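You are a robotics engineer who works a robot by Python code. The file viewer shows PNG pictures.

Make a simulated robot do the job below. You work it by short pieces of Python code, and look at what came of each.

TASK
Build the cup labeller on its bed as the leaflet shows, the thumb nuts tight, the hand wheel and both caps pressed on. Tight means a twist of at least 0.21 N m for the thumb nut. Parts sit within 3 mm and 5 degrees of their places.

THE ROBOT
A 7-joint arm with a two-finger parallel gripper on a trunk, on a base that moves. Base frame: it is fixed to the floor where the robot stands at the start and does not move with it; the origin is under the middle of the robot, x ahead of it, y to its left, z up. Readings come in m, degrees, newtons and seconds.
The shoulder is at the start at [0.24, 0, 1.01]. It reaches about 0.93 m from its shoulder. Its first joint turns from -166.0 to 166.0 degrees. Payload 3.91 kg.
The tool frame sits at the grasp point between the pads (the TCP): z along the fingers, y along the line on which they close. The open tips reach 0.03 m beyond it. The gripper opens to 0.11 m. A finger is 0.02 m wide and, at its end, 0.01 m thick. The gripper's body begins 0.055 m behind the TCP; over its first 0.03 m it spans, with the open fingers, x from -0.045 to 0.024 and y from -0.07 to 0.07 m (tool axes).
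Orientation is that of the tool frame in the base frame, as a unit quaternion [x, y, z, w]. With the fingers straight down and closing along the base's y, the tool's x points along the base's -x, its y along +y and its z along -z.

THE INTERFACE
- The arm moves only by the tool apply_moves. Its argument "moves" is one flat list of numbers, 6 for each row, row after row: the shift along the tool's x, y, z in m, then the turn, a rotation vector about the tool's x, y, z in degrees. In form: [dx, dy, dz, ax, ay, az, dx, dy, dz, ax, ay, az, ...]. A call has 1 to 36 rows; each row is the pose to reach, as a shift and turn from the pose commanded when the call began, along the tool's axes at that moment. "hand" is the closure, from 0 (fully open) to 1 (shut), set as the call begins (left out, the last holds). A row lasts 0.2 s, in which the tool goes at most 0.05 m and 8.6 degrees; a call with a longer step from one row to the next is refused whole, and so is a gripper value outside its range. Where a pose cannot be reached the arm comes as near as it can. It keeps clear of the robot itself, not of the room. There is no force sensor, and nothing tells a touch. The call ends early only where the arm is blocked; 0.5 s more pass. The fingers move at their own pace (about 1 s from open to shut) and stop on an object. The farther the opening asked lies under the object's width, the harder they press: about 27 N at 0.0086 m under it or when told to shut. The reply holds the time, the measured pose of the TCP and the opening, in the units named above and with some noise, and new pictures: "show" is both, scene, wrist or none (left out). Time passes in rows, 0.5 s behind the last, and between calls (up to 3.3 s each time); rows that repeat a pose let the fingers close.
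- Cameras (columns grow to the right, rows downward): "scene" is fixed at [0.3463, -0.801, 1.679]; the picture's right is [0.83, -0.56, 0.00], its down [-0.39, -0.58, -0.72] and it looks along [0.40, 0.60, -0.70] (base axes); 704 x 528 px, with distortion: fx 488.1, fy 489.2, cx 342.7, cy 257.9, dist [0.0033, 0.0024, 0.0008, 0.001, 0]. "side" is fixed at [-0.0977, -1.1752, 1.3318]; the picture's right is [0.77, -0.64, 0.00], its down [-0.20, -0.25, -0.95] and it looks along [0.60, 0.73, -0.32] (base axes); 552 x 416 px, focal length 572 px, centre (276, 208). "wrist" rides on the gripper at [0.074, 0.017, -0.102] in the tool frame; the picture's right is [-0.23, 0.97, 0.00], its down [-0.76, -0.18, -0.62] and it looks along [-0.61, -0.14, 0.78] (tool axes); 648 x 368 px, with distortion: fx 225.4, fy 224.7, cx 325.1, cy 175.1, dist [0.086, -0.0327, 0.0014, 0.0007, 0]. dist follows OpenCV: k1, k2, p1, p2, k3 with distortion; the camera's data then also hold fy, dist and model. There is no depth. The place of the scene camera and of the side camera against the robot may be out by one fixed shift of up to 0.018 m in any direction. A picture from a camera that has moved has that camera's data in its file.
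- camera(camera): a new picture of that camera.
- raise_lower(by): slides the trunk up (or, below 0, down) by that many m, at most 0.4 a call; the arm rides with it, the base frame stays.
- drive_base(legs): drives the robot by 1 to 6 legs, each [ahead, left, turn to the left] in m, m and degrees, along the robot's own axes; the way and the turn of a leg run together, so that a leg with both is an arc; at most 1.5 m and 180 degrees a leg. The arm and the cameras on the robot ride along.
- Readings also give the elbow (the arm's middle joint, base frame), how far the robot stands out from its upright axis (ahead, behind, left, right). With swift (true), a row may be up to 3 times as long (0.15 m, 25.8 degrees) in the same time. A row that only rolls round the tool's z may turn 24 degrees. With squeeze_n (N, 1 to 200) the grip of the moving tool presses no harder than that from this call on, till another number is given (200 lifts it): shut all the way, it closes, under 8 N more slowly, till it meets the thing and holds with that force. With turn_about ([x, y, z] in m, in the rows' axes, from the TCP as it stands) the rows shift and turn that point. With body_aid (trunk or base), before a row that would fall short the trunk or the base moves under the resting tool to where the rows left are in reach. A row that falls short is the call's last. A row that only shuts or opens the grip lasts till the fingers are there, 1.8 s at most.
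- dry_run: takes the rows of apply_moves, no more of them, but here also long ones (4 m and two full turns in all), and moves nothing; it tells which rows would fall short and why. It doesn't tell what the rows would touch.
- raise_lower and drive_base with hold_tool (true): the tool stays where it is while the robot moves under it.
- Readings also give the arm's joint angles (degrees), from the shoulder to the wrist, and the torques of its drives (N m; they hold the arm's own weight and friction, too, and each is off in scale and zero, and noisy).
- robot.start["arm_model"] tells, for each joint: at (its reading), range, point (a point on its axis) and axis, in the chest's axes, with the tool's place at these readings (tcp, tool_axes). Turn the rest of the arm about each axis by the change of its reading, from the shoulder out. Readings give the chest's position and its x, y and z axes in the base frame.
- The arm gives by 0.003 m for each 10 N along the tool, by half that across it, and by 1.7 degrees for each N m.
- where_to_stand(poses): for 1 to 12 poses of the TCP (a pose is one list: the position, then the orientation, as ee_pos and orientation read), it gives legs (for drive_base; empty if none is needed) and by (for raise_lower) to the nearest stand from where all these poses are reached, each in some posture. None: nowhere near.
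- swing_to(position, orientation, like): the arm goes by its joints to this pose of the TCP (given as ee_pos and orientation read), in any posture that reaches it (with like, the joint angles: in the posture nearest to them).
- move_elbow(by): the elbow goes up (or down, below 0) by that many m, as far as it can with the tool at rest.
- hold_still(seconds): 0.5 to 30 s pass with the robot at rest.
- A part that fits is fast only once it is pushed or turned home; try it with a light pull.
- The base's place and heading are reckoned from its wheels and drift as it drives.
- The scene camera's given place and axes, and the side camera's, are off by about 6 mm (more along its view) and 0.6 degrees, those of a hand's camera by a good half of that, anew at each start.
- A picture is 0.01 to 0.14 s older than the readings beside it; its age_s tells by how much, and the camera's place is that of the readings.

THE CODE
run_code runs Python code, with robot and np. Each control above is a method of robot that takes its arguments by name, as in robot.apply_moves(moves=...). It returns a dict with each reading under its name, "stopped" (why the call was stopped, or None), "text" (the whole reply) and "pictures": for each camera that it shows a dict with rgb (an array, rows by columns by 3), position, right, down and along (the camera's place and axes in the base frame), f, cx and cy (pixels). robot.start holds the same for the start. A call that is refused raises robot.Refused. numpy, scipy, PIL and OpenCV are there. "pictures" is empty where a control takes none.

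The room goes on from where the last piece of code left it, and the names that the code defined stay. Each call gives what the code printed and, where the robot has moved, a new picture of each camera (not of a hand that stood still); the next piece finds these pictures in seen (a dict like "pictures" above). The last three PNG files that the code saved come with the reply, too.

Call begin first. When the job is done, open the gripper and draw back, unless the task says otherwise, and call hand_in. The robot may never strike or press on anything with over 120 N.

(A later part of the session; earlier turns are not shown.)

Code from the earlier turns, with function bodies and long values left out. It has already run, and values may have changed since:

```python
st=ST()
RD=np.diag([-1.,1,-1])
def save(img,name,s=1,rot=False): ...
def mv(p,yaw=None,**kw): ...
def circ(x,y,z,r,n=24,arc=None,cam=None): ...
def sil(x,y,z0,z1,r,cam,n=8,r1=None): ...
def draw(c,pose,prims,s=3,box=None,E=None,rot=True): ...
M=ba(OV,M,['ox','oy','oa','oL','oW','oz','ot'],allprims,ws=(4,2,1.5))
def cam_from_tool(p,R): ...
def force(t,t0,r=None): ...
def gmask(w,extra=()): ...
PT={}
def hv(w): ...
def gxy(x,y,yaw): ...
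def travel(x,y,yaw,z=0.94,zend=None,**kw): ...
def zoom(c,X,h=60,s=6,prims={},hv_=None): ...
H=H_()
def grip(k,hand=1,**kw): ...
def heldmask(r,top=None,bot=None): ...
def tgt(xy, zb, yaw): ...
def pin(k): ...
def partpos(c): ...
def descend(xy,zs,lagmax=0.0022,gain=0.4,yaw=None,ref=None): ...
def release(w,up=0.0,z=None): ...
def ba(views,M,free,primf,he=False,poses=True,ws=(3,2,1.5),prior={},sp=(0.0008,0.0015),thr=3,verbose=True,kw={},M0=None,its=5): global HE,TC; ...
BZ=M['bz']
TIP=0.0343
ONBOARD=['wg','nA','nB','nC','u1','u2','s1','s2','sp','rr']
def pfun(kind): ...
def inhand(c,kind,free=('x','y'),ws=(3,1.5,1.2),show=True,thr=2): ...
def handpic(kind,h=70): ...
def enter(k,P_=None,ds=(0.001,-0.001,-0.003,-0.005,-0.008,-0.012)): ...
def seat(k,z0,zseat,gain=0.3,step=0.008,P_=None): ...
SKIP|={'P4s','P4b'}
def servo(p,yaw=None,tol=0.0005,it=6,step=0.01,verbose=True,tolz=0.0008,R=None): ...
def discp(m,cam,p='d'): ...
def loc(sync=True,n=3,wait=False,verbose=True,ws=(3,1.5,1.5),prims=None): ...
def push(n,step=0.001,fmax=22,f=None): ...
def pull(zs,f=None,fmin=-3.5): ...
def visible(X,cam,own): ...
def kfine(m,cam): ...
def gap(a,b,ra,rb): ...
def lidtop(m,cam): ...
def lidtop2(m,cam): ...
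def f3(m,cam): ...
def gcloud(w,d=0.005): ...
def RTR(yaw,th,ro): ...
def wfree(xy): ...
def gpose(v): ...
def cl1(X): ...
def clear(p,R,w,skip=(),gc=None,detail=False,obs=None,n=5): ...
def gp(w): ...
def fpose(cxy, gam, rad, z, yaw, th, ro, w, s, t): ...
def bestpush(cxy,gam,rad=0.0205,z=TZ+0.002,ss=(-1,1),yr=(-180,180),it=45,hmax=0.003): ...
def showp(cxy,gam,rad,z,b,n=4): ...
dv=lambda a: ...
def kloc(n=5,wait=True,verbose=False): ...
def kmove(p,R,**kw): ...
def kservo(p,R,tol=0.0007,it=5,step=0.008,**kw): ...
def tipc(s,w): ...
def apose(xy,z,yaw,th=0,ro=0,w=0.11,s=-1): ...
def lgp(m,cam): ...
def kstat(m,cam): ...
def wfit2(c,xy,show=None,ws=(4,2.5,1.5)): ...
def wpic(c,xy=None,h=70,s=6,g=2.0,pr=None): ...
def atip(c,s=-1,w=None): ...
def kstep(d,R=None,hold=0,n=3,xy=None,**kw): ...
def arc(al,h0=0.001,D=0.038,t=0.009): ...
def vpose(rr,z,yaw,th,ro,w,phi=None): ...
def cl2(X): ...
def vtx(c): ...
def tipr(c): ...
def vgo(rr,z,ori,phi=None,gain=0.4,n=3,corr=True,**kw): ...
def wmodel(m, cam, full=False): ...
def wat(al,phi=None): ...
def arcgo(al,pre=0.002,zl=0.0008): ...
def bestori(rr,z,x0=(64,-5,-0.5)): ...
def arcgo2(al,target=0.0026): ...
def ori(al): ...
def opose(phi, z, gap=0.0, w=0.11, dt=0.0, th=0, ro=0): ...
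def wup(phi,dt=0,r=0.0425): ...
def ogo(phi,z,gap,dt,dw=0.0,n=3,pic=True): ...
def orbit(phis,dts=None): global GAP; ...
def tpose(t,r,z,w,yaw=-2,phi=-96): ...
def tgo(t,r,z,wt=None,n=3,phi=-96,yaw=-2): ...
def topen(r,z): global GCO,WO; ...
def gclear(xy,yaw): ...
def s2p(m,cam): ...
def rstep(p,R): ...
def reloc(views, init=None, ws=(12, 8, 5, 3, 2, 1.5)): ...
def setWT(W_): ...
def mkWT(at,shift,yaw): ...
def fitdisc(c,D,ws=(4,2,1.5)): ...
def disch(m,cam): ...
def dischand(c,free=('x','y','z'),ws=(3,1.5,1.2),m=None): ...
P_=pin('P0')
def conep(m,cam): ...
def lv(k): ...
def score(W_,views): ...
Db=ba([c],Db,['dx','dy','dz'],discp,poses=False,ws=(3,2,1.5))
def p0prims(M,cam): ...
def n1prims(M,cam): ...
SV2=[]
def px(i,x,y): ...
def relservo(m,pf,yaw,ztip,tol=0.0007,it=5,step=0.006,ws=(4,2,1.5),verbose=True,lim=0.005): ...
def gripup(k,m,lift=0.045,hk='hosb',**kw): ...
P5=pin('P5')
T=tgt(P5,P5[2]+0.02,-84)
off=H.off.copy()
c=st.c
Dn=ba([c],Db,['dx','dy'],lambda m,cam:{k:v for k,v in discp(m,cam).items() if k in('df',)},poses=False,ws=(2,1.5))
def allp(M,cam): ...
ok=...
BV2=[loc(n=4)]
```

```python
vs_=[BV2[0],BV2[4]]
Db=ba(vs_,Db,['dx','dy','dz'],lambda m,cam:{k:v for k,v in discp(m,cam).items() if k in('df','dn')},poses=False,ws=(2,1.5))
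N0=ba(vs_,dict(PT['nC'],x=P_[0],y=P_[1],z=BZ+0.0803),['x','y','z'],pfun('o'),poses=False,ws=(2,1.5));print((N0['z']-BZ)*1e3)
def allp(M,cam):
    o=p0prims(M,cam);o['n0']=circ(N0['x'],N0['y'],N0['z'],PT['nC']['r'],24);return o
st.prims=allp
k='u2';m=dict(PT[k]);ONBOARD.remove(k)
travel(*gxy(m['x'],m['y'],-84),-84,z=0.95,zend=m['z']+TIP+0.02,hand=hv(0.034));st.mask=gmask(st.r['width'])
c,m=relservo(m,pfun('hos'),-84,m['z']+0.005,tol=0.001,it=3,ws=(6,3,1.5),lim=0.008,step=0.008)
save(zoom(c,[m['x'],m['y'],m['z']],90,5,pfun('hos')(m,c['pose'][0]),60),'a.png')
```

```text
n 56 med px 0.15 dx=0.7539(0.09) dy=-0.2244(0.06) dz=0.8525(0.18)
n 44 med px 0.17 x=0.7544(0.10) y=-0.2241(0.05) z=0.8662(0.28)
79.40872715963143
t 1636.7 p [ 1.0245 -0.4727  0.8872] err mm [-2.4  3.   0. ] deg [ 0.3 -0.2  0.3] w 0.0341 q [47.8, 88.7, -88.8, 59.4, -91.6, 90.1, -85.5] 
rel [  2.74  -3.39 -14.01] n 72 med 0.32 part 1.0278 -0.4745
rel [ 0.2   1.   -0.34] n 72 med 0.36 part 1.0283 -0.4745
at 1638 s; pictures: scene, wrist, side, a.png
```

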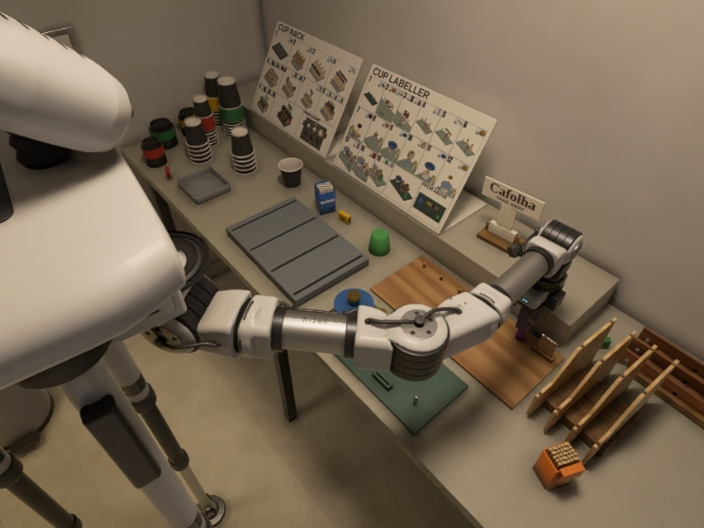

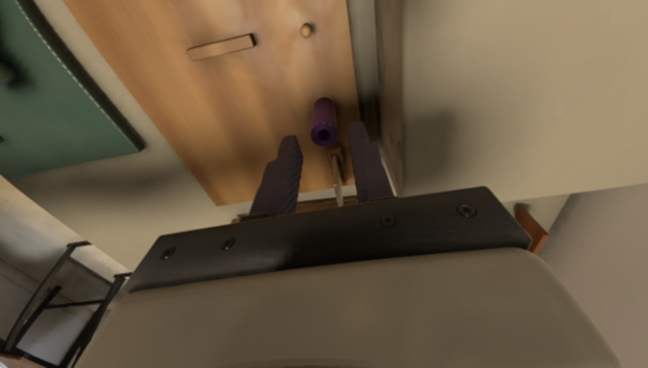

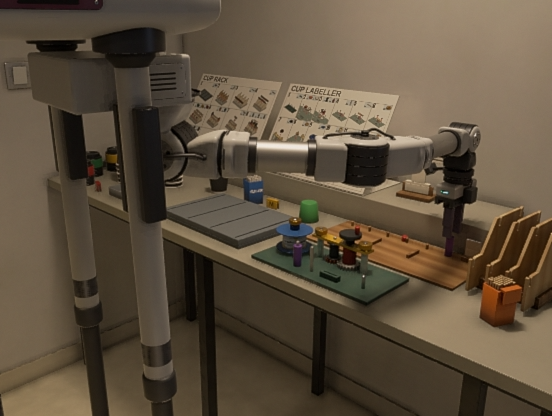

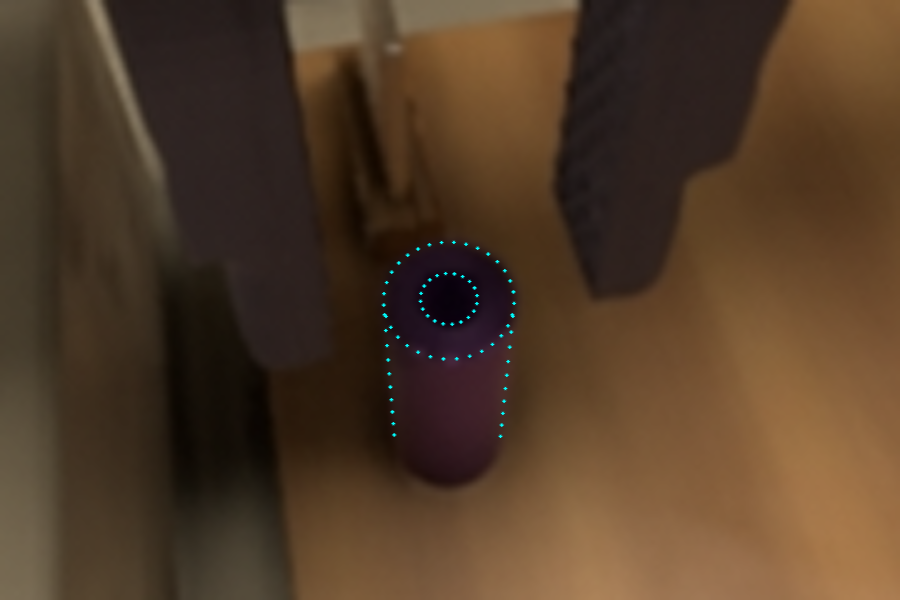

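```python
c,m=relservo(m,pfun('hos'),-84,0.811,tol=0.0009,it=4)
c=gripup('u2',m)
heldmask(0.0105);P6=pin('P6');T=tgt(P6,P6[2]+0.02,-84)
mv([st.p[0],st.p[1],0.975],quiet=True,step=0.02);travel(T[0],T[1],-84,z=0.975,zend=T[2],step=0.03);c=loc(ws=(5,3,1.5,1.5))
off=H.off.copy();inhand(c,'hosb',('x','y','tx','ty'));print((H.off-off)*1e3);save(handpic('hosb',55),'b.png');H.off=(H.off+off)/2
c=servo(tgt(P6,P6[2]+0.003,-84),tol=0.0004);print((partpos(c)-P6)*1e3)
ok=enter('P6')
```

```text
rel [  0.07   1.15 -27.26] n 72 med 0.39 part 1.0282 -0.4743
rel [-1.15 -0.05  1.87] n 70 med 0.32 part 1.0273 -0.4738
rel [-0.44  0.84  0.86] n 71 med 0.32 part 1.0271 -0.4738
w 0.0179 dz 0.011719037740680283
n 39 med px 0.25 x=-0.0019(0.06) y=0.0003(0.09)
F [-2.3 -0.2 -0.9]
n 45 med px 0.27 x=-0.0020(0.08) y=0.0006(0.15) tx=0.0001(0.12) ty=-0.0001(0.18)
[0.0019 0.0005 0.0117]
t 1651.6 p [ 0.7005 -0.3441  0.9306] err mm [-1.8 -2.4  2.3] deg [ 0.3 -0.1  0.3] w 0.0179 q [84.6, 91.9, -81.5, 139.3, -82.2, 93.7, -41.9] 
loc [ 0.7013 -0.3439  0.9312] vs cmd mm [-1.03 -2.16  2.9 ] deg [ 0.18 -0.15  0.31] n 86 med 0.24 sd [0.14 0.19 0.19] d [-0.2 -0.6 -0.1]
n 43 med px 0.35 x=-0.0024(0.09) y=-0.0002(0.16) tx=0.0003(0.13) ty=0.0002(0.19)
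[ 0.2588 -0.5093  0.    ]
servo 2 err [0.23 0.07 0.1 ] [ 0.09 -0.06 -0.03] n 76 med 0.19 d [ 0.5 -1.1 -0.7]
[0.2988 0.1705 3.0985]
cmd 61.0 is 60.3 lag -0.7 xy [0.98 0.82] F [1.1 0.1 0.6] n 72
cmd 59.0 is 59.1 lag 0.1 xy [0.97 0.83] F [ 0.5 -0.2  1.2] n 73
cmd 57.0 is 56.9 lag -0.1 xy [0.25 0.09] F [0.5 0.1 0.7] n 73
cmd 55.0 is 54.5 lag -0.5 xy [0.33 0.2 ] F [ 1.1 -0.7  1.8] n 71
cmd 52.0 is 51.7 lag -0.3 xy [0.31 0.18] F [ 1.5 -0.1  1.2] n 67
cmd 48.0 is 48.6 lag 0.6 xy [0.87 0.29] F [-2.2 -0.7  0.3] n 67
at 1657 s; pictures: scene, wrist, side, b.png
```

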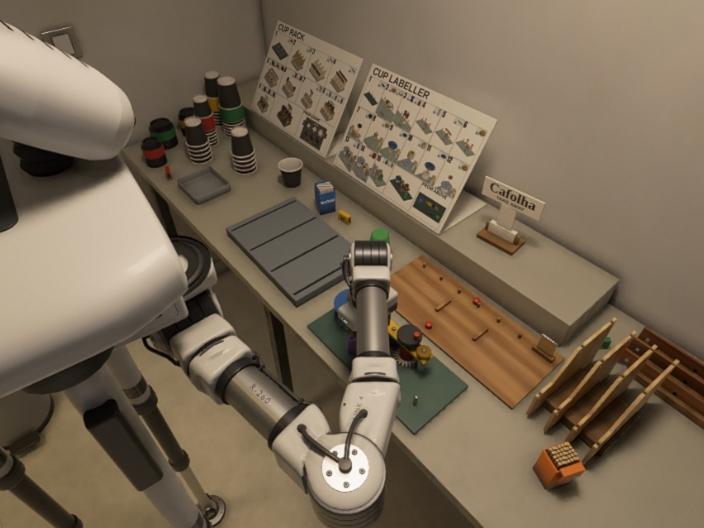

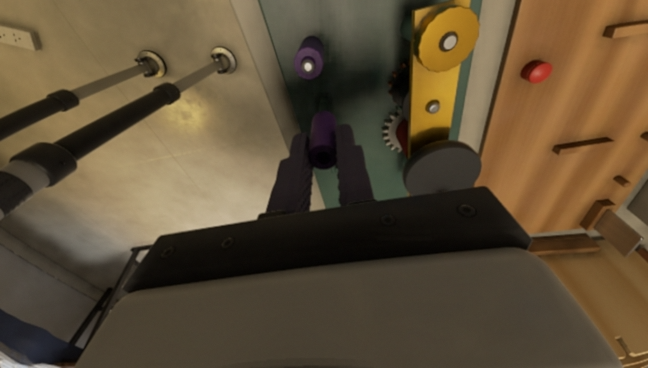

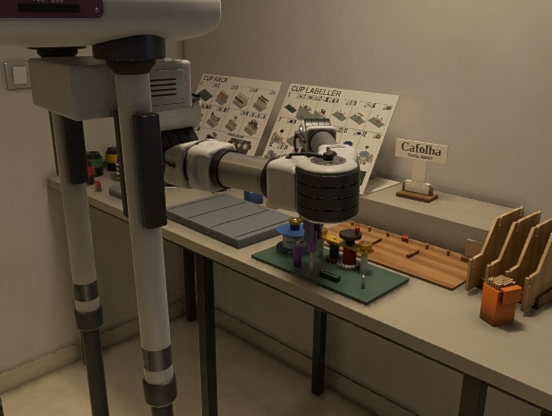

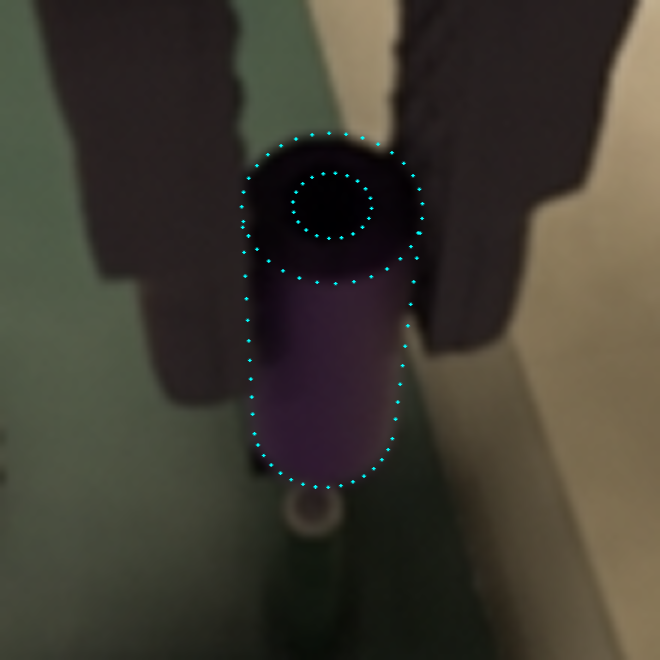

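```python
U5=ba(BV2[:2]+[BV2[4]],dict(PT['u1'],x=P5[0],y=P5[1],z=BZ+0.05),['x','y','z'],pfun('o'),poses=False,ws=(2,1.5));print((U5['z']-BZ)*1e3)
def allp(M,cam):
    o=p0prims(M,cam);o['n0']=circ(N0['x'],N0['y'],N0['z'],PT['nC']['r'],24)
    for i,U in enumerate(UU): o['U%d'%i]=circ(U['x'],U['y'],U['z'],U['r'],20)
    return o
UU=[U5];st.prims=allp;SKIP.add('P6s');SKIP.add('P6b')
ok=seat('P6',BZ+0.042,BZ,step=0.006,gain=0.2)
if ok: ok=descend(P6,BZ+np.array([-0.0015,-0.0025,-0.0035]),lagmax=0.002,gain=0.2)
print((partpos(st.c)[2]-BZ)*1e3)
if partpos(st.c)[2]-BZ<0.002:
    mv(st.p+[0,0,0.002],quiet=True);release(0.034,z=0.95);c=loc(n=4)
    U6=ba([c],dict(PT['u1'],x=P6[0],y=P6[1],z=U5['z']),['x','y'],pfun('o'),poses=False,ws=(2,1.5));save(draw(c,c['pose'],allp(M,c['pose'][0]),2),'a.png')
```

```text
n 77 med px 0.32 x=0.6984(0.06) y=-0.2970(0.10) z=0.8372(0.34)
50.44663825266205
cmd 42.0 is 41.2 lag -0.8 xy [0.77 0.3 ] F [ 2.2  0.3 -1.2] n 82
cmd 36.0 is 34.8 lag -1.2 xy [0.28 0.1 ] F [4.6 1.1 1. ] n 78
cmd 30.0 is 29.3 lag -0.7 xy [0.07 0.13] F [3.1 2.9 1. ] n 78
cmd 24.0 is 23.9 lag -0.1 xy [-0.01  0.25] F [8.6 4.7 2.4] n 79
cmd 18.0 is 17.4 lag -0.6 xy [0.08 0.34] F [7.4 4.  2.6] n 75
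cmd 12.0 is 12.0 lag 0.0 xy [0.06 0.23] F [8.3 4.2 2.2] n 74
cmd 6.0 is 4.5 lag -1.5 xy [-0.59 -0.18] F [8.2 4.7 3.3] n 45
cmd 3.0 is 3.5 lag 0.5 xy [0.14 0.45] F [9.9 8.3 3.3] n 73
cmd 1.0 is 1.4 lag 0.4 xy [0.16 0.13] F [7.4 6.5 2.3] n 68
cmd -0.3 is 0.2 lag 0.5 xy [0.21 0.08] F [6.8 6.7 2. ] n 66
cmd -1.5 is -0.0 lag 1.5 xy [0.2 0. ] F [ 3.2 -1.6  4.2] n 66
cmd -2.5 is 0.3 lag 2.8 xy [0.21 0.22] F [ 1.7 -1.8  9.8] n 66
BLOCKED
0.26303458815812863
t 1668.1 p [ 0.7019 -0.3444  0.9503] err mm [-0.7 -2.6  0.3] deg [-0.2  0.1  0.1] w 0.0339 q [83.8, 91.8, -79.5, 138.5, -80.9, 95.7, -41.5] 
loc [ 0.7032 -0.3441  0.9504] vs cmd mm [ 0.67 -2.21  0.39] deg [-0.25 -0.02  0.11] n 125 med 0.25 sd [0.14 0.19 0.18] d [ 0.2 -0.6 -0.1]
n 23 med px 0.27 x=0.7025(0.10) y=-0.3393(0.15)
at 1668 s; pictures: scene, wrist, side, a.png
```

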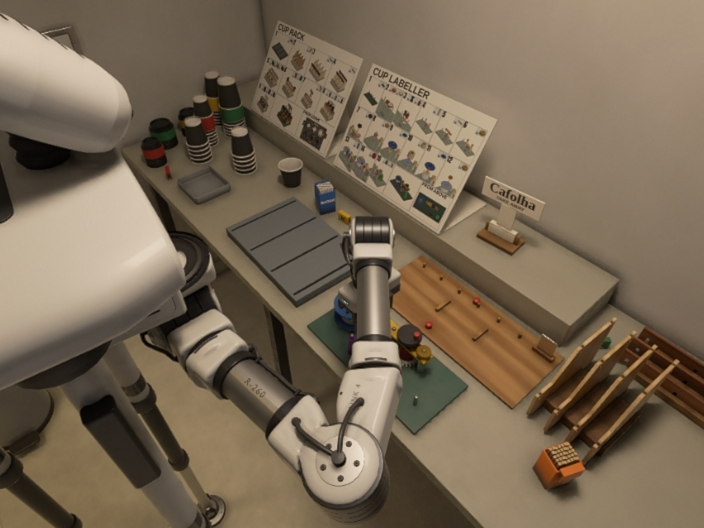

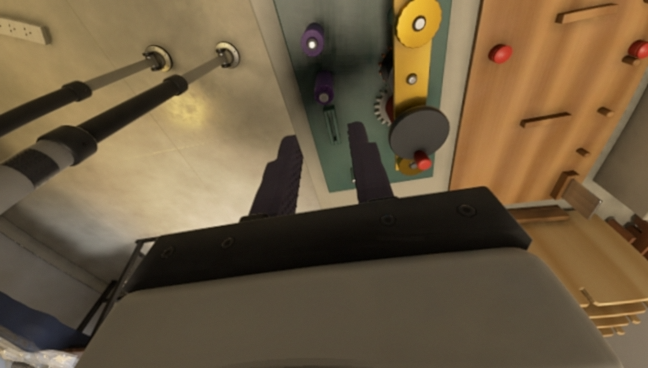

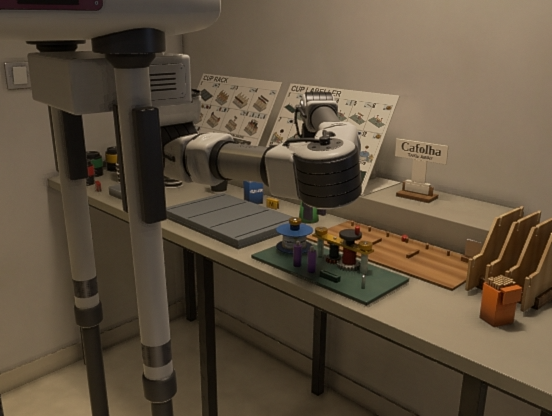

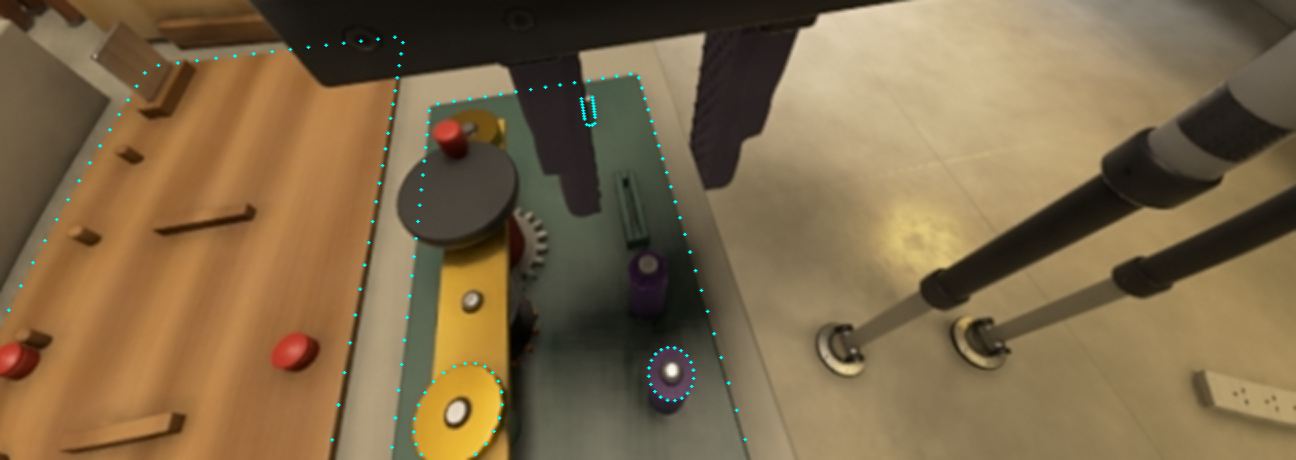

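```python
UU.append(U6)
travel(0.881,-0.339,-84,z=0.95,zend=0.86,hand=hv(0.032));st.mask=gmask(st.r['width']);ca=loc(n=5,ws=(4,2.5,1.5,1.5))
mv([0.881,-0.339,0.86],-30,quiet=True);cb=loc(n=5,ws=(4,2.5,1.5,1.5))
def capp(m,cam):
    x,y,z=m['x'],m['y'],m['z']
    return {'o':circ(x,y,z,m['r'],24),'s':sil(x,y,z-m['H']+0.002,z-0.002,m['r'],cam,4),'b':circ(x,y,z-m['H'],m['r'],10,arc=(-70,70),cam=cam)}
C1=ba([SV2[0],SV2[1],ca,cb],dict(x=0.881,y=-0.338,z=0.794,r=0.008,H=0.011),['x','y','z','r','H'],capp,poses=False,ws=(3,2,1.5,1.2))
C2=ba([SV2[0],SV2[1],SV2[4],SV2[5]],dict(C1,x=1.020,y=-0.348),['x','y','z'],capp,poses=False,ws=(3,2,1.5,1.2))
save(np.vstack([np.hstack([zoom(v,[C['x'],C['y'],0.79],20,10,capp(C,v['pose'][0]),20) for v in vs]) for C,vs in ((C1,[SV2[0],SV2[1],ca,cb]),(C2,[SV2[0],SV2[1],SV2[4],SV2[5]]))]),'a.png')
```

```text
t 1671.0 p [ 0.8797 -0.3384  0.8588] err mm [-1.3  0.6 -1.2] deg [ 0.2 -0.1  0.1] w 0.032 q [61.9, 85.6, -92.7, 106.2, -94.8, 88.5, -52.3] 
loc [ 0.8798 -0.3386  0.8582] vs cmd mm [-1.17  0.43 -1.82] deg [0.19 0.13 0.02] n 89 med 0.31 sd [0.13 0.15 0.08] d [ 0.6 -0.3  0.3]
loc [ 0.8799 -0.3387  0.8615] vs cmd mm [-1.07  0.31  1.48] deg [ 0.21 -0.05 -0.01] n 66 med 0.21 sd [0.19 0.24 0.14] d [ 0.2 -0.8  1.3]
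n 155 med px 0.25 x=0.8813(0.04) y=-0.3379(0.06) z=0.7956(0.15) r=0.0079(0.03) H=0.0110(0.27)
n 164 med px 0.22 x=1.0206(0.04) y=-0.3480(0.04) z=0.7953(0.11)
at 1673 s; pictures: scene, wrist, side, a.png
```

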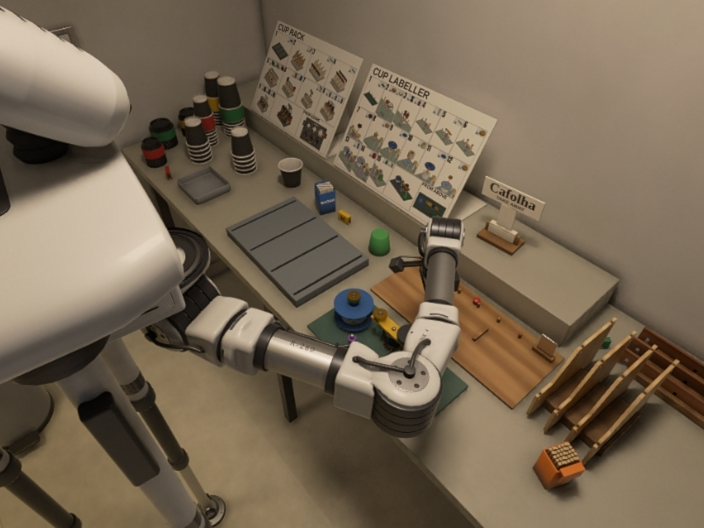

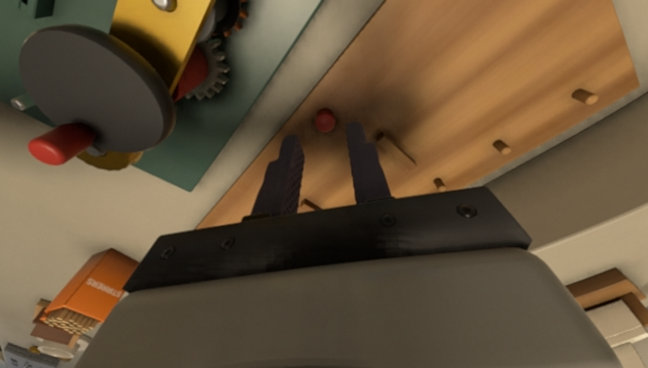

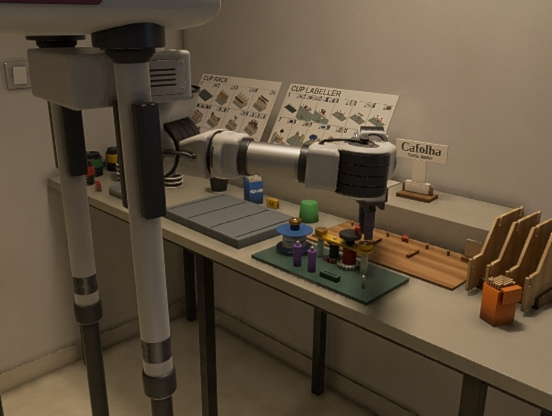

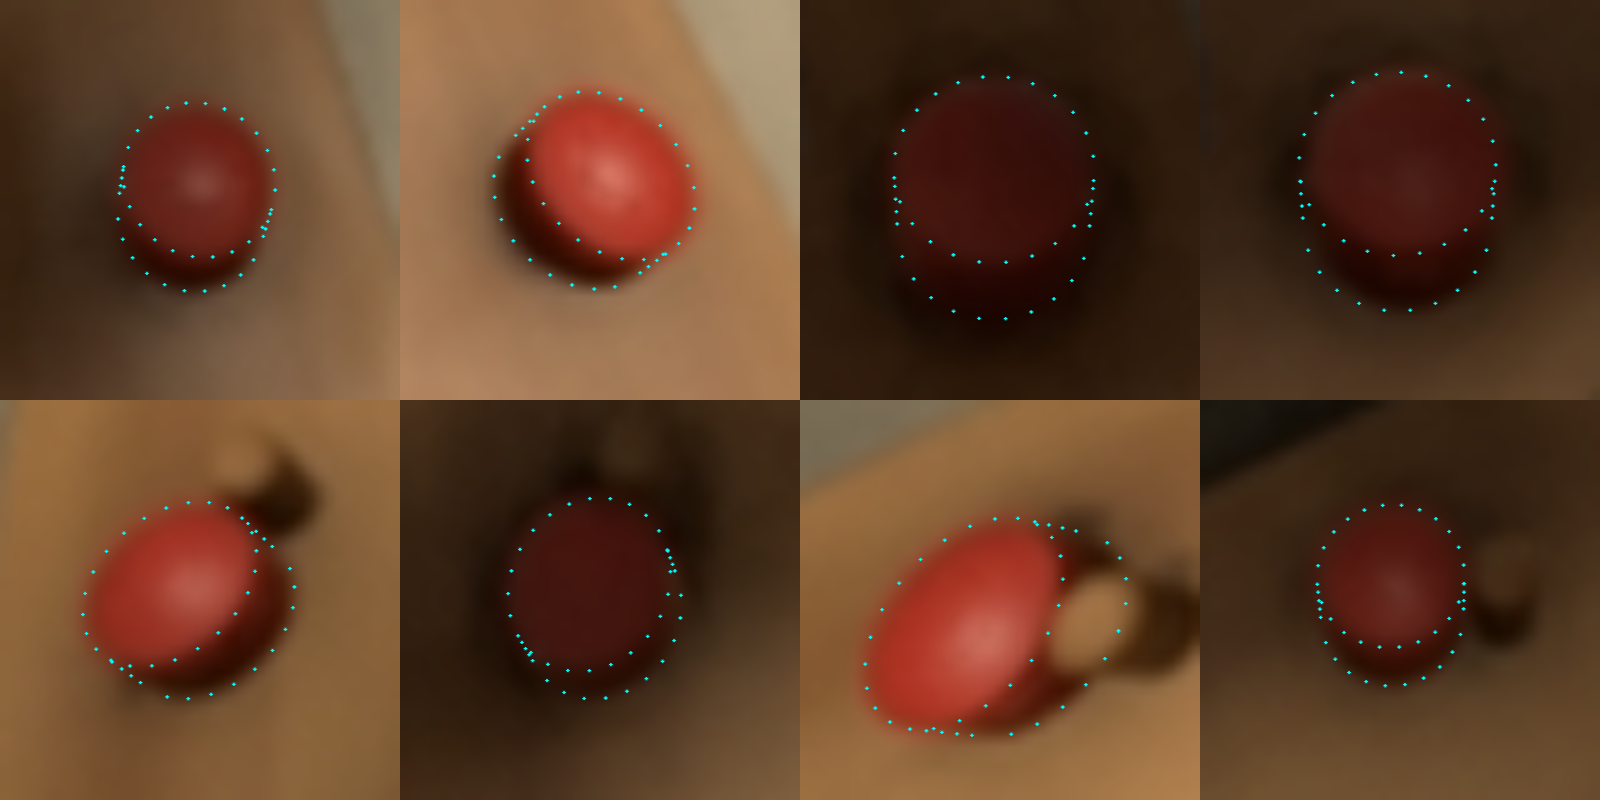

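```python
PT['c1']=dict(C1,H=0.0125,z=0.7955);PT['c2']=dict(C2,H=0.0125,z=0.7955)
mv([*gxy(C1['x'],C1['y'],-84),0.86],-84,quiet=True);c=loc(verbose=False)
c=servo([*gxy(C1['x'],C1['y'],-84),0.7955+TIP+0.004],tol=0.0008)
m=ba([c],dict(PT['c1']),['x','y'],pfun('o'),poses=False,ws=(2,1.5),thr=1.5)
t0=np.array(st.r['joint torques'])
c=servo([*gxy(C1['x'],C1['y'],-84),0.787+TIP],tol=0.0007,step=0.005);print(force(st.r['joint torques'],t0)[:3])
m=ba([c],dict(PT['c1']),['x','y'],pfun('o'),poses=False,ws=(2,1.5),thr=1.5)
save(zoom(c,[m['x'],m['y'],m['z']],50,8,pfun('osb')(m,c['pose'][0]),40),'a.png')
```

```text
servo 2 err [0.11 0.3  0.33] [-0.02  0.2   0.08] n 59 med 0.25 d [ 0.2 -0.6  0. ]
n 31 med px 0.10 x=0.8811(0.07) y=-0.3376(0.06)
servo 1 err [ 0.49  0.1  -0.44] [-0.3  -0.28  0.05] n 40 med 0.32 d [0.2 0.2 0.8]
[ 2.1669 -0.144  -0.057 ]
n 31 med px 0.12 x=0.8817(0.07) y=-0.3377(0.06)
at 1679 s; pictures: scene, wrist, side, a.png
```

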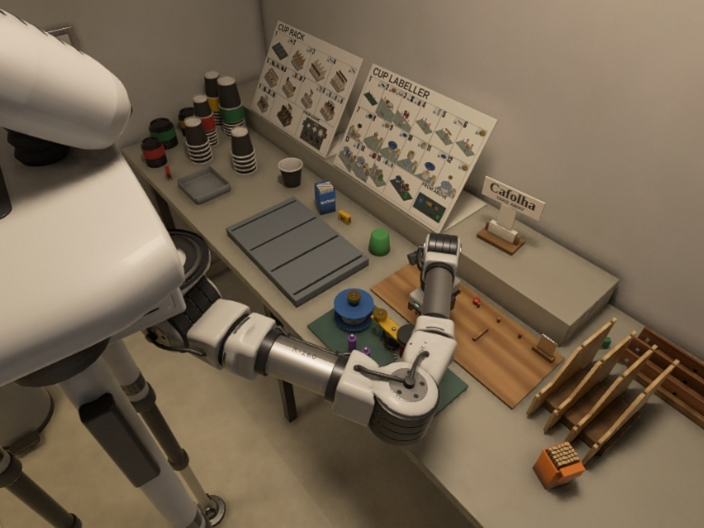

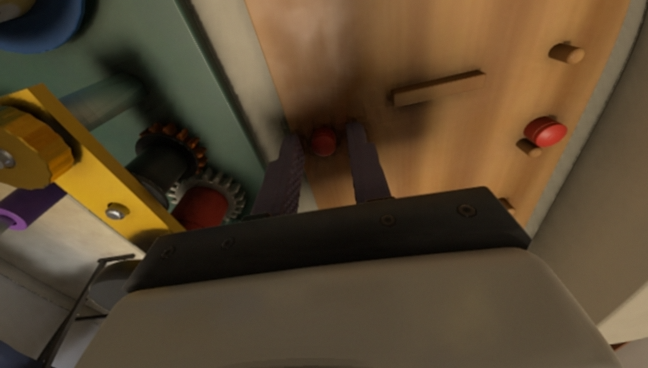

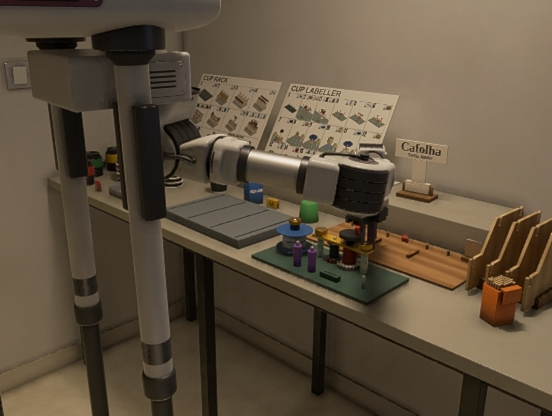

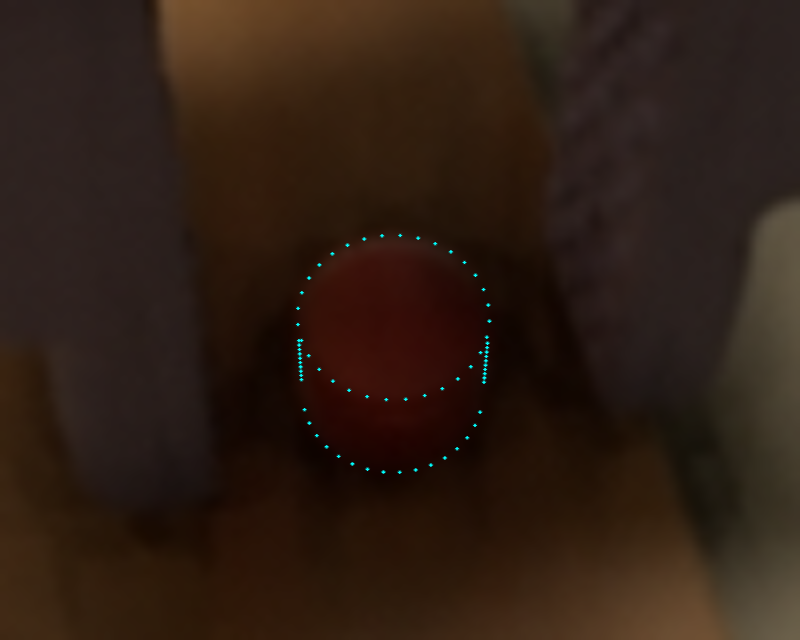

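```python
c=grip('c1');H.h=0.0125;H.m=None;inhand(c,'o',('x','y'));print(H.off)
mv(st.p+[0,0,0.03],step=0.008,quiet=True);mv([st.p[0],st.p[1],0.95],step=0.02,quiet=True);heldmask(0.009)
c=loc(n=5);inhand(c,'ob',('x','y'));print(H.off);a1=handpic('osb',30)
T=tgt(P5,P5[2]+0.02,-84);travel(T[0],T[1],-84,z=0.95,zend=T[2],step=0.03);c=loc(n=5,ws=(5,3,1.5,1.5));inhand(c,'ob',('x','y'));print(H.off);a2=handpic('osb',30)
save(np.hstack([a1,a2]),'a.png',1.5);save(draw(c,c['pose'],allp(M,c['pose'][0]),2,E=c['E']),'b.png')
```

```text
grip w 0.0147 top dz in tool 0.0254 tool [ 0.8816 -0.3394  0.8209]
n 7 med px 0.10 x=-0.0016(0.13) y=0.0004(0.38)
[0.0016 0.0004 0.0254]
loc [ 0.8789 -0.3372  0.9494] vs cmd mm [-2.16  2.33 -0.64] deg [-0.35 -0.18 -0.01] n 153 med 0.23 sd [0.19 0.2  0.12] d [1.1 0.3 0.4]
n 20 med px 0.34 x=-0.0019(0.08) y=0.0007(0.16)
[0.0019 0.0007 0.0254]
t 1685.9 p [ 0.6965 -0.2993  0.9029] err mm [-1.2 -0.3 -1.8] deg [-0.  -0.   0.1] w 0.0147 q [77.5, 89.7, -88.1, 141.9, -88.7, 91.3, -32.3] 
loc [ 0.6984 -0.2989  0.903 ] vs cmd mm [ 0.7   0.12 -1.67] deg [ 0.08 -0.13  0.05] n 123 med 0.18 sd [0.11 0.12 0.15] d [ 0.  -1.4  0.8]
n 18 med px 0.22 x=-0.0020(0.07) y=0.0002(0.17)
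[0.002  0.0002 0.0254]
at 1686 s; pictures: scene, wrist, side, a.png, b.png
```

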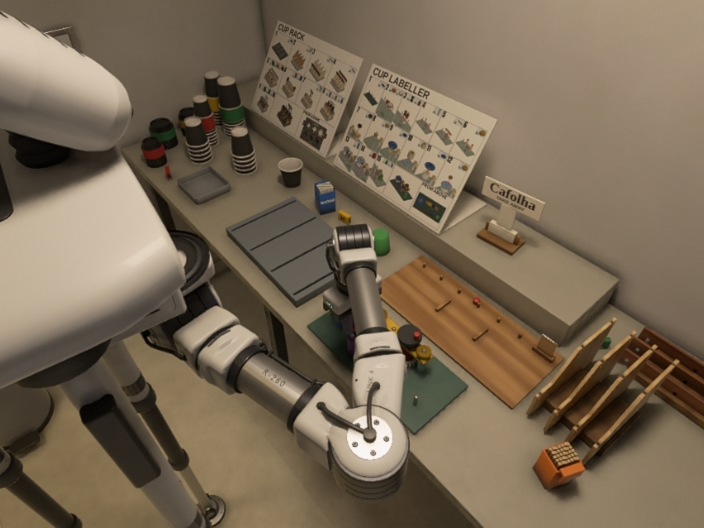

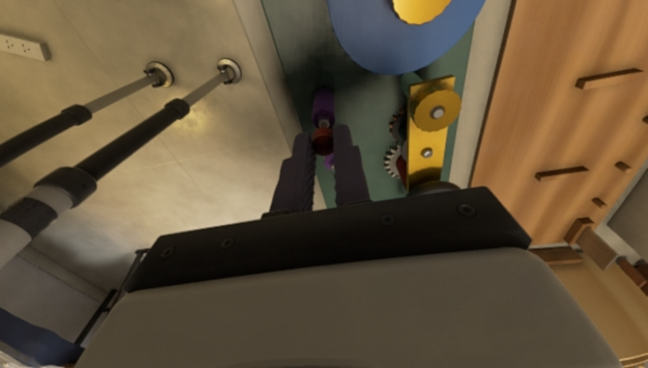

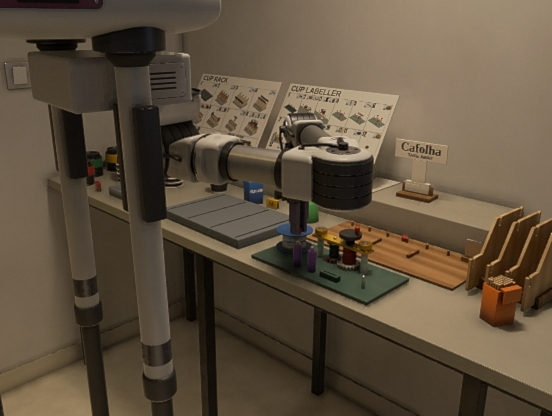

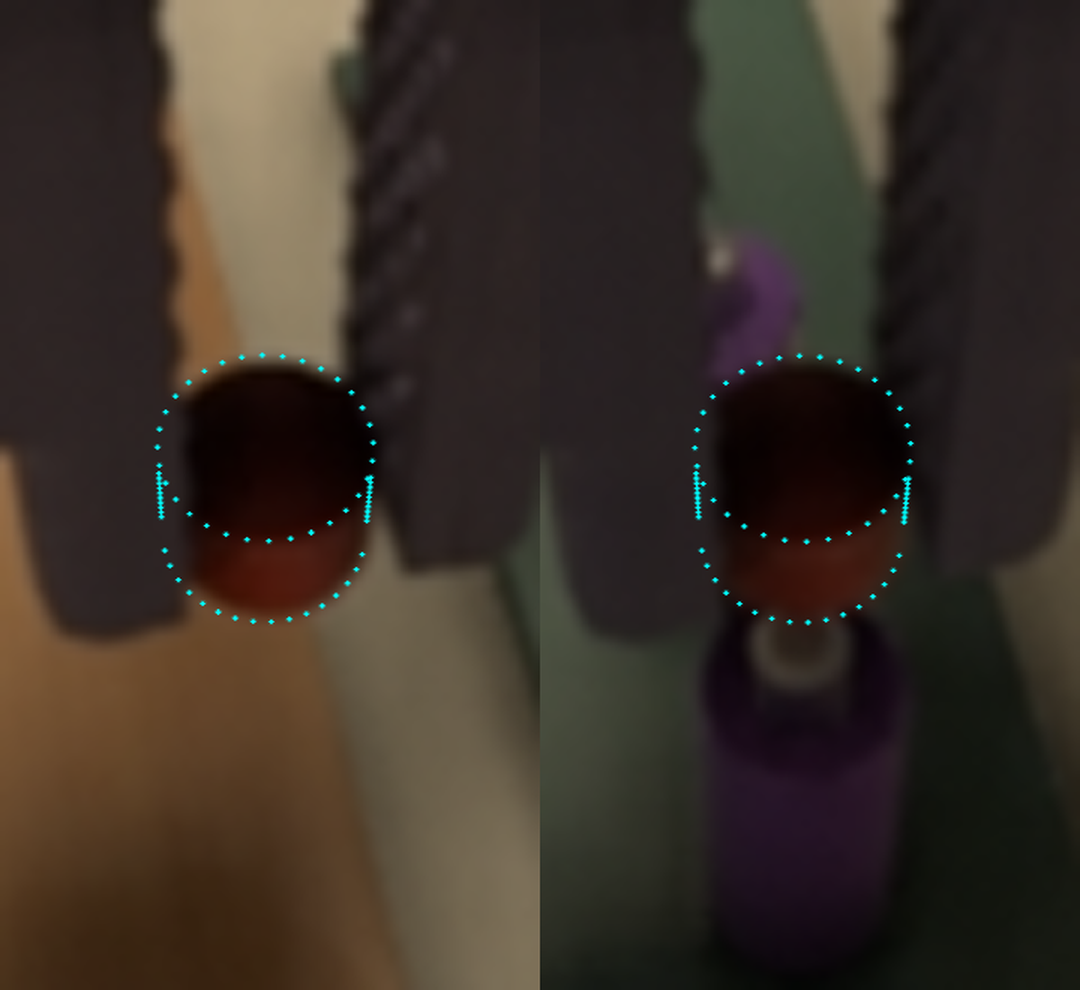

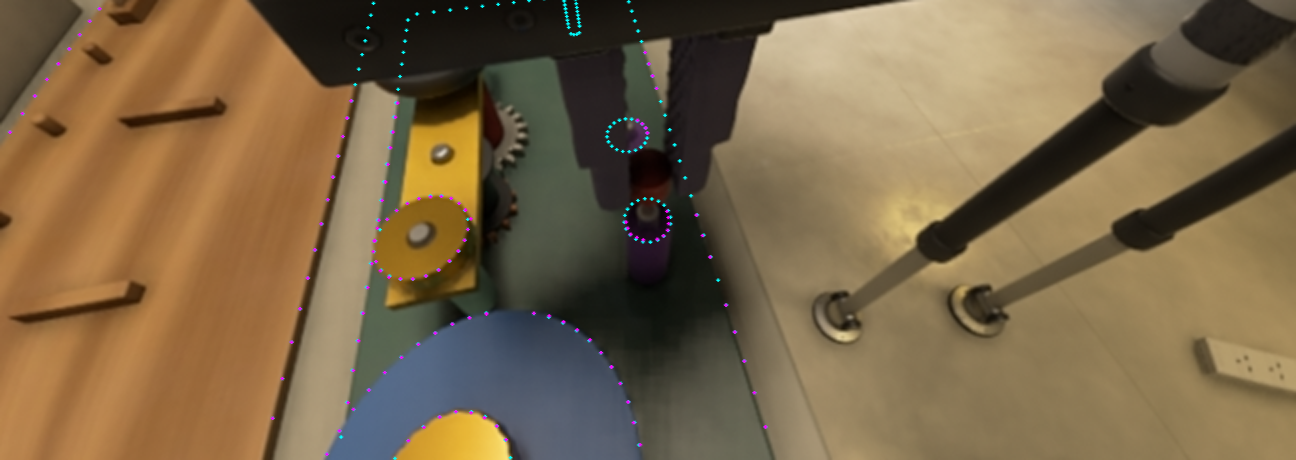

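```python
H.off=np.array([0.0019,0.0003,0.0254]);UU=[]
c=servo(tgt(P5,P5[2]+0.003,-84),tol=0.0004);print((partpos(c)-P5)*1e3);st.t0=np.array(st.r['joint torques'])
ok=descend(P5,BZ+np.array([0.061,0.059,0.0575,0.056,0.0545,0.053,0.052,0.051,0.050]),lagmax=0.0025)
c=st.c;save(zoom(c,partpos(c),40,10,{},40),'a.png')
```

```text
servo 5 err [-0.06 -0.1  -0.25] [ 0.04 -0.16  0.01] n 100 med 0.19 d [ 1.2 -0.8  0.3]
[ 0.0419 -0.0734  2.7473]
cmd 61.0 is 61.2 lag 0.2 xy [0.21 0.1 ] F [-1.4 -1.1  1.5] n 98
cmd 59.0 is 59.1 lag 0.1 xy [0.51 0.41] F [-0.9 -0.2  1.6] n 99
cmd 57.5 is 58.4 lag 0.9 xy [ 0.17 -0.01] F [1.2 0.6 1.7] n 97
cmd 56.0 is 57.3 lag 1.3 xy [-0.33  0.29] F [3.5 0.1 0. ] n 98
cmd 54.5 is 56.8 lag 2.3 xy [-0.39  0.21] F [2.8 1.6 2.9] n 97
cmd 53.0 is 54.3 lag 1.3 xy [-0.42  0.07] F [3.9 0.5 3.6] n 93
cmd 52.0 is 53.6 lag 1.6 xy [-0.41  0.1 ] F [1.6 1.1 2.9] n 94
cmd 51.0 is 52.0 lag 1.0 xy [-0.1 -0.2] F [0.7 2.7 2.9] n 93
cmd 50.0 is 51.4 lag 1.4 xy [-0.08 -0.22] F [1.2 2.4 2.5] n 93
at 1694 s; pictures: scene, wrist, side, a.png
```

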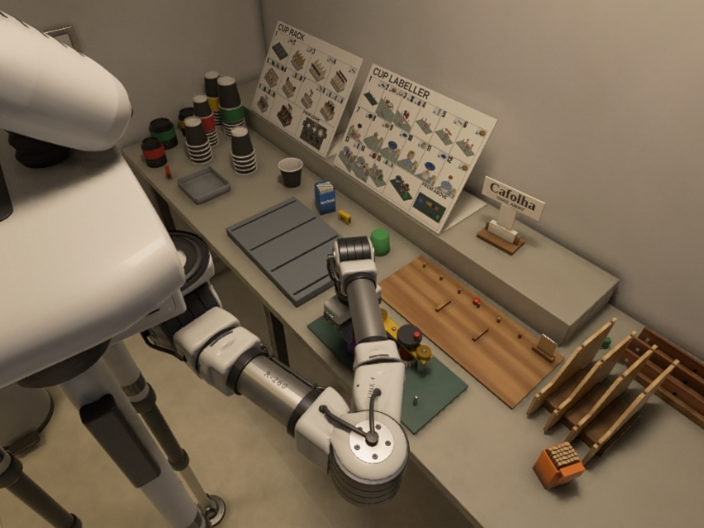

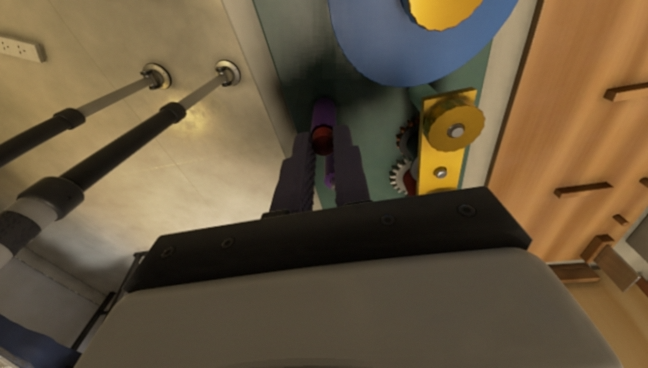

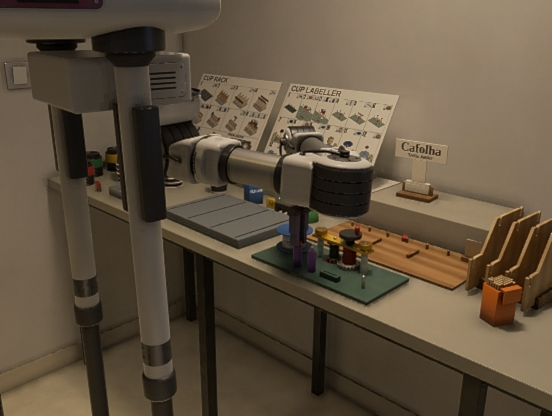

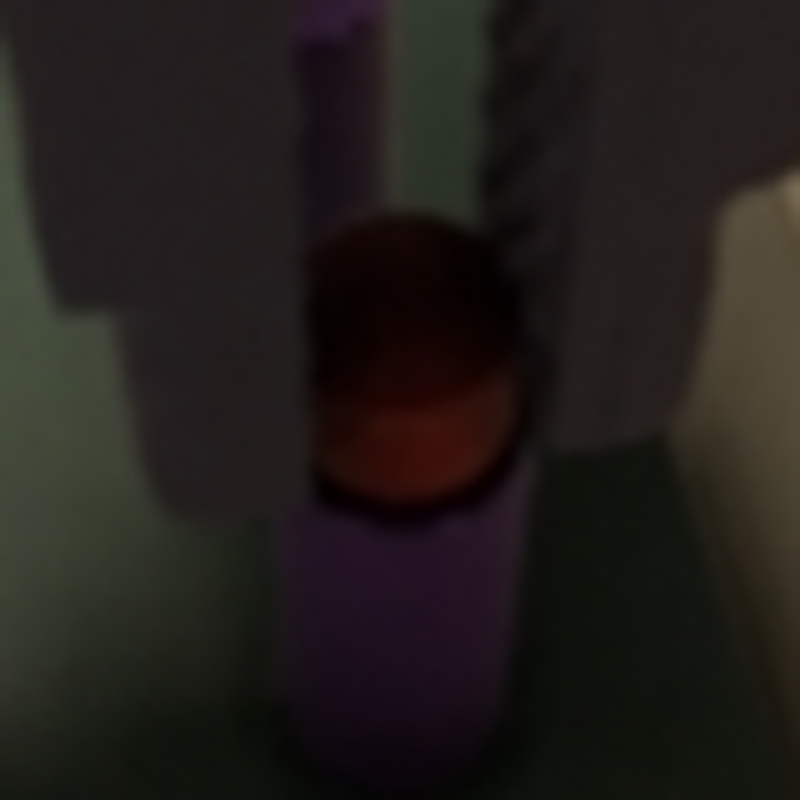

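```python
def capslip(c):
    d=dict(rgb=c['rgb'],pose=cam_from_tool(np.zeros(3),RD),mask=gmask(st.r['width']))
    m=dict(PT[H.k],x=-H.off[0],y=H.off[1],z=-H.off[2]);m=ba([d],m,['z'],pfun('ob'),poses=False,ws=(2.5,1.5),thr=1.5,verbose=False)
    return 'slip %.2f cap bottom %.2f n %d'%((H.off[2]+m['z'])*1e3,(c['tool'][0][2]+m['z']-H.h-BZ)*1e3,ba.n)
print(capslip(st.c))
push(8,f=capslip,fmax=19)
```

```text
slip -0.01 cap bottom 51.38 n 18
cmd 86.9 tool 88.64 lag 1.7 xy [-0.1 -0.2] F [-0.3 -0.2  3.3] slip -0.02 cap bottom 50.72 n 18
cmd 85.9 tool 88.26 lag 2.4 xy [ 0.1 -0.1] F [-2.4  0.6  6.9] slip 0.01 cap bottom 50.37 n 18
cmd 84.9 tool 88.05 lag 3.2 xy [ 0.3 -0.1] F [ 2.3  2.6 10.2] slip 0.03 cap bottom 50.19 n 18
cmd 83.9 tool 88.07 lag 4.2 xy [ 0.1 -0.3] F [1.4 1.7 8. ] slip 0.04 cap bottom 50.20 n 18
cmd 82.9 tool 88.05 lag 5.1 xy [ 0.1 -0.3] F [-0.4  4.7 13.7] slip 0.04 cap bottom 50.19 n 18
cmd 81.9 tool 88.12 lag 6.2 xy [ 0.  -0.2] F [-0.7  3.6 18.1] slip 0.09 cap bottom 50.31 n 18
cmd 80.9 tool 87.90 lag 7.0 xy [-0.  -0.2] F [ 1.9  1.5 17.2] slip 0.01 cap bottom 50.01 n 18
cmd 79.9 tool 87.20 lag 7.3 xy [-0.  -0.3] F [ 1.7  1.7 18.1] slip 0.46 cap bottom 49.77 n 19
at 1697 s; pictures: scene, wrist, side
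```

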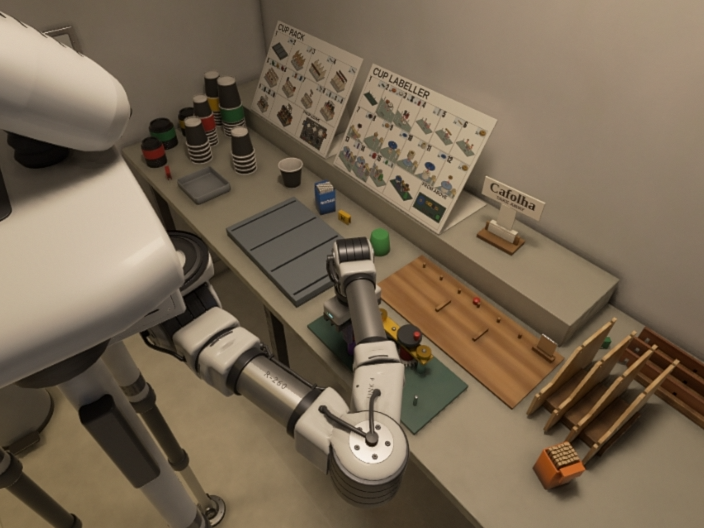

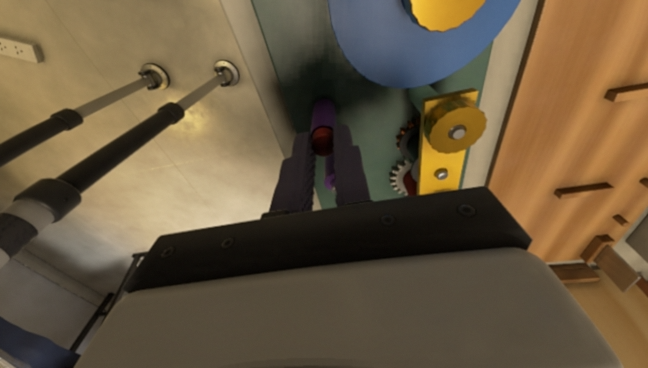

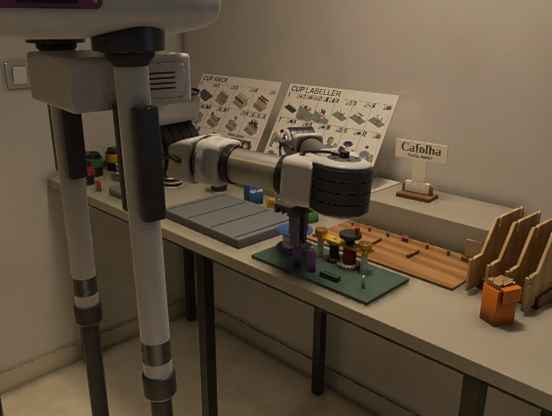

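```python
pull([84,86.5,87.5,88.3,89,89.6,90.2],f=capslip,fmin=-4.0)
```

```text
cmd 84.0 tool 87.07 lag 3.1 F [-2.2  0.7  5.1] slip 0.74 cap bottom 49.91 n 18
cmd 86.5 tool 87.53 lag 1.0 F [-1.2  1.6 -0.5] slip 0.51 cap bottom 50.14 n 18
cmd 87.5 tool 87.59 lag 0.1 F [-2.7  0.1 -4. ] slip 0.52 cap bottom 50.21 n 18
at 1698 s; pictures: scene, wrist, side
```

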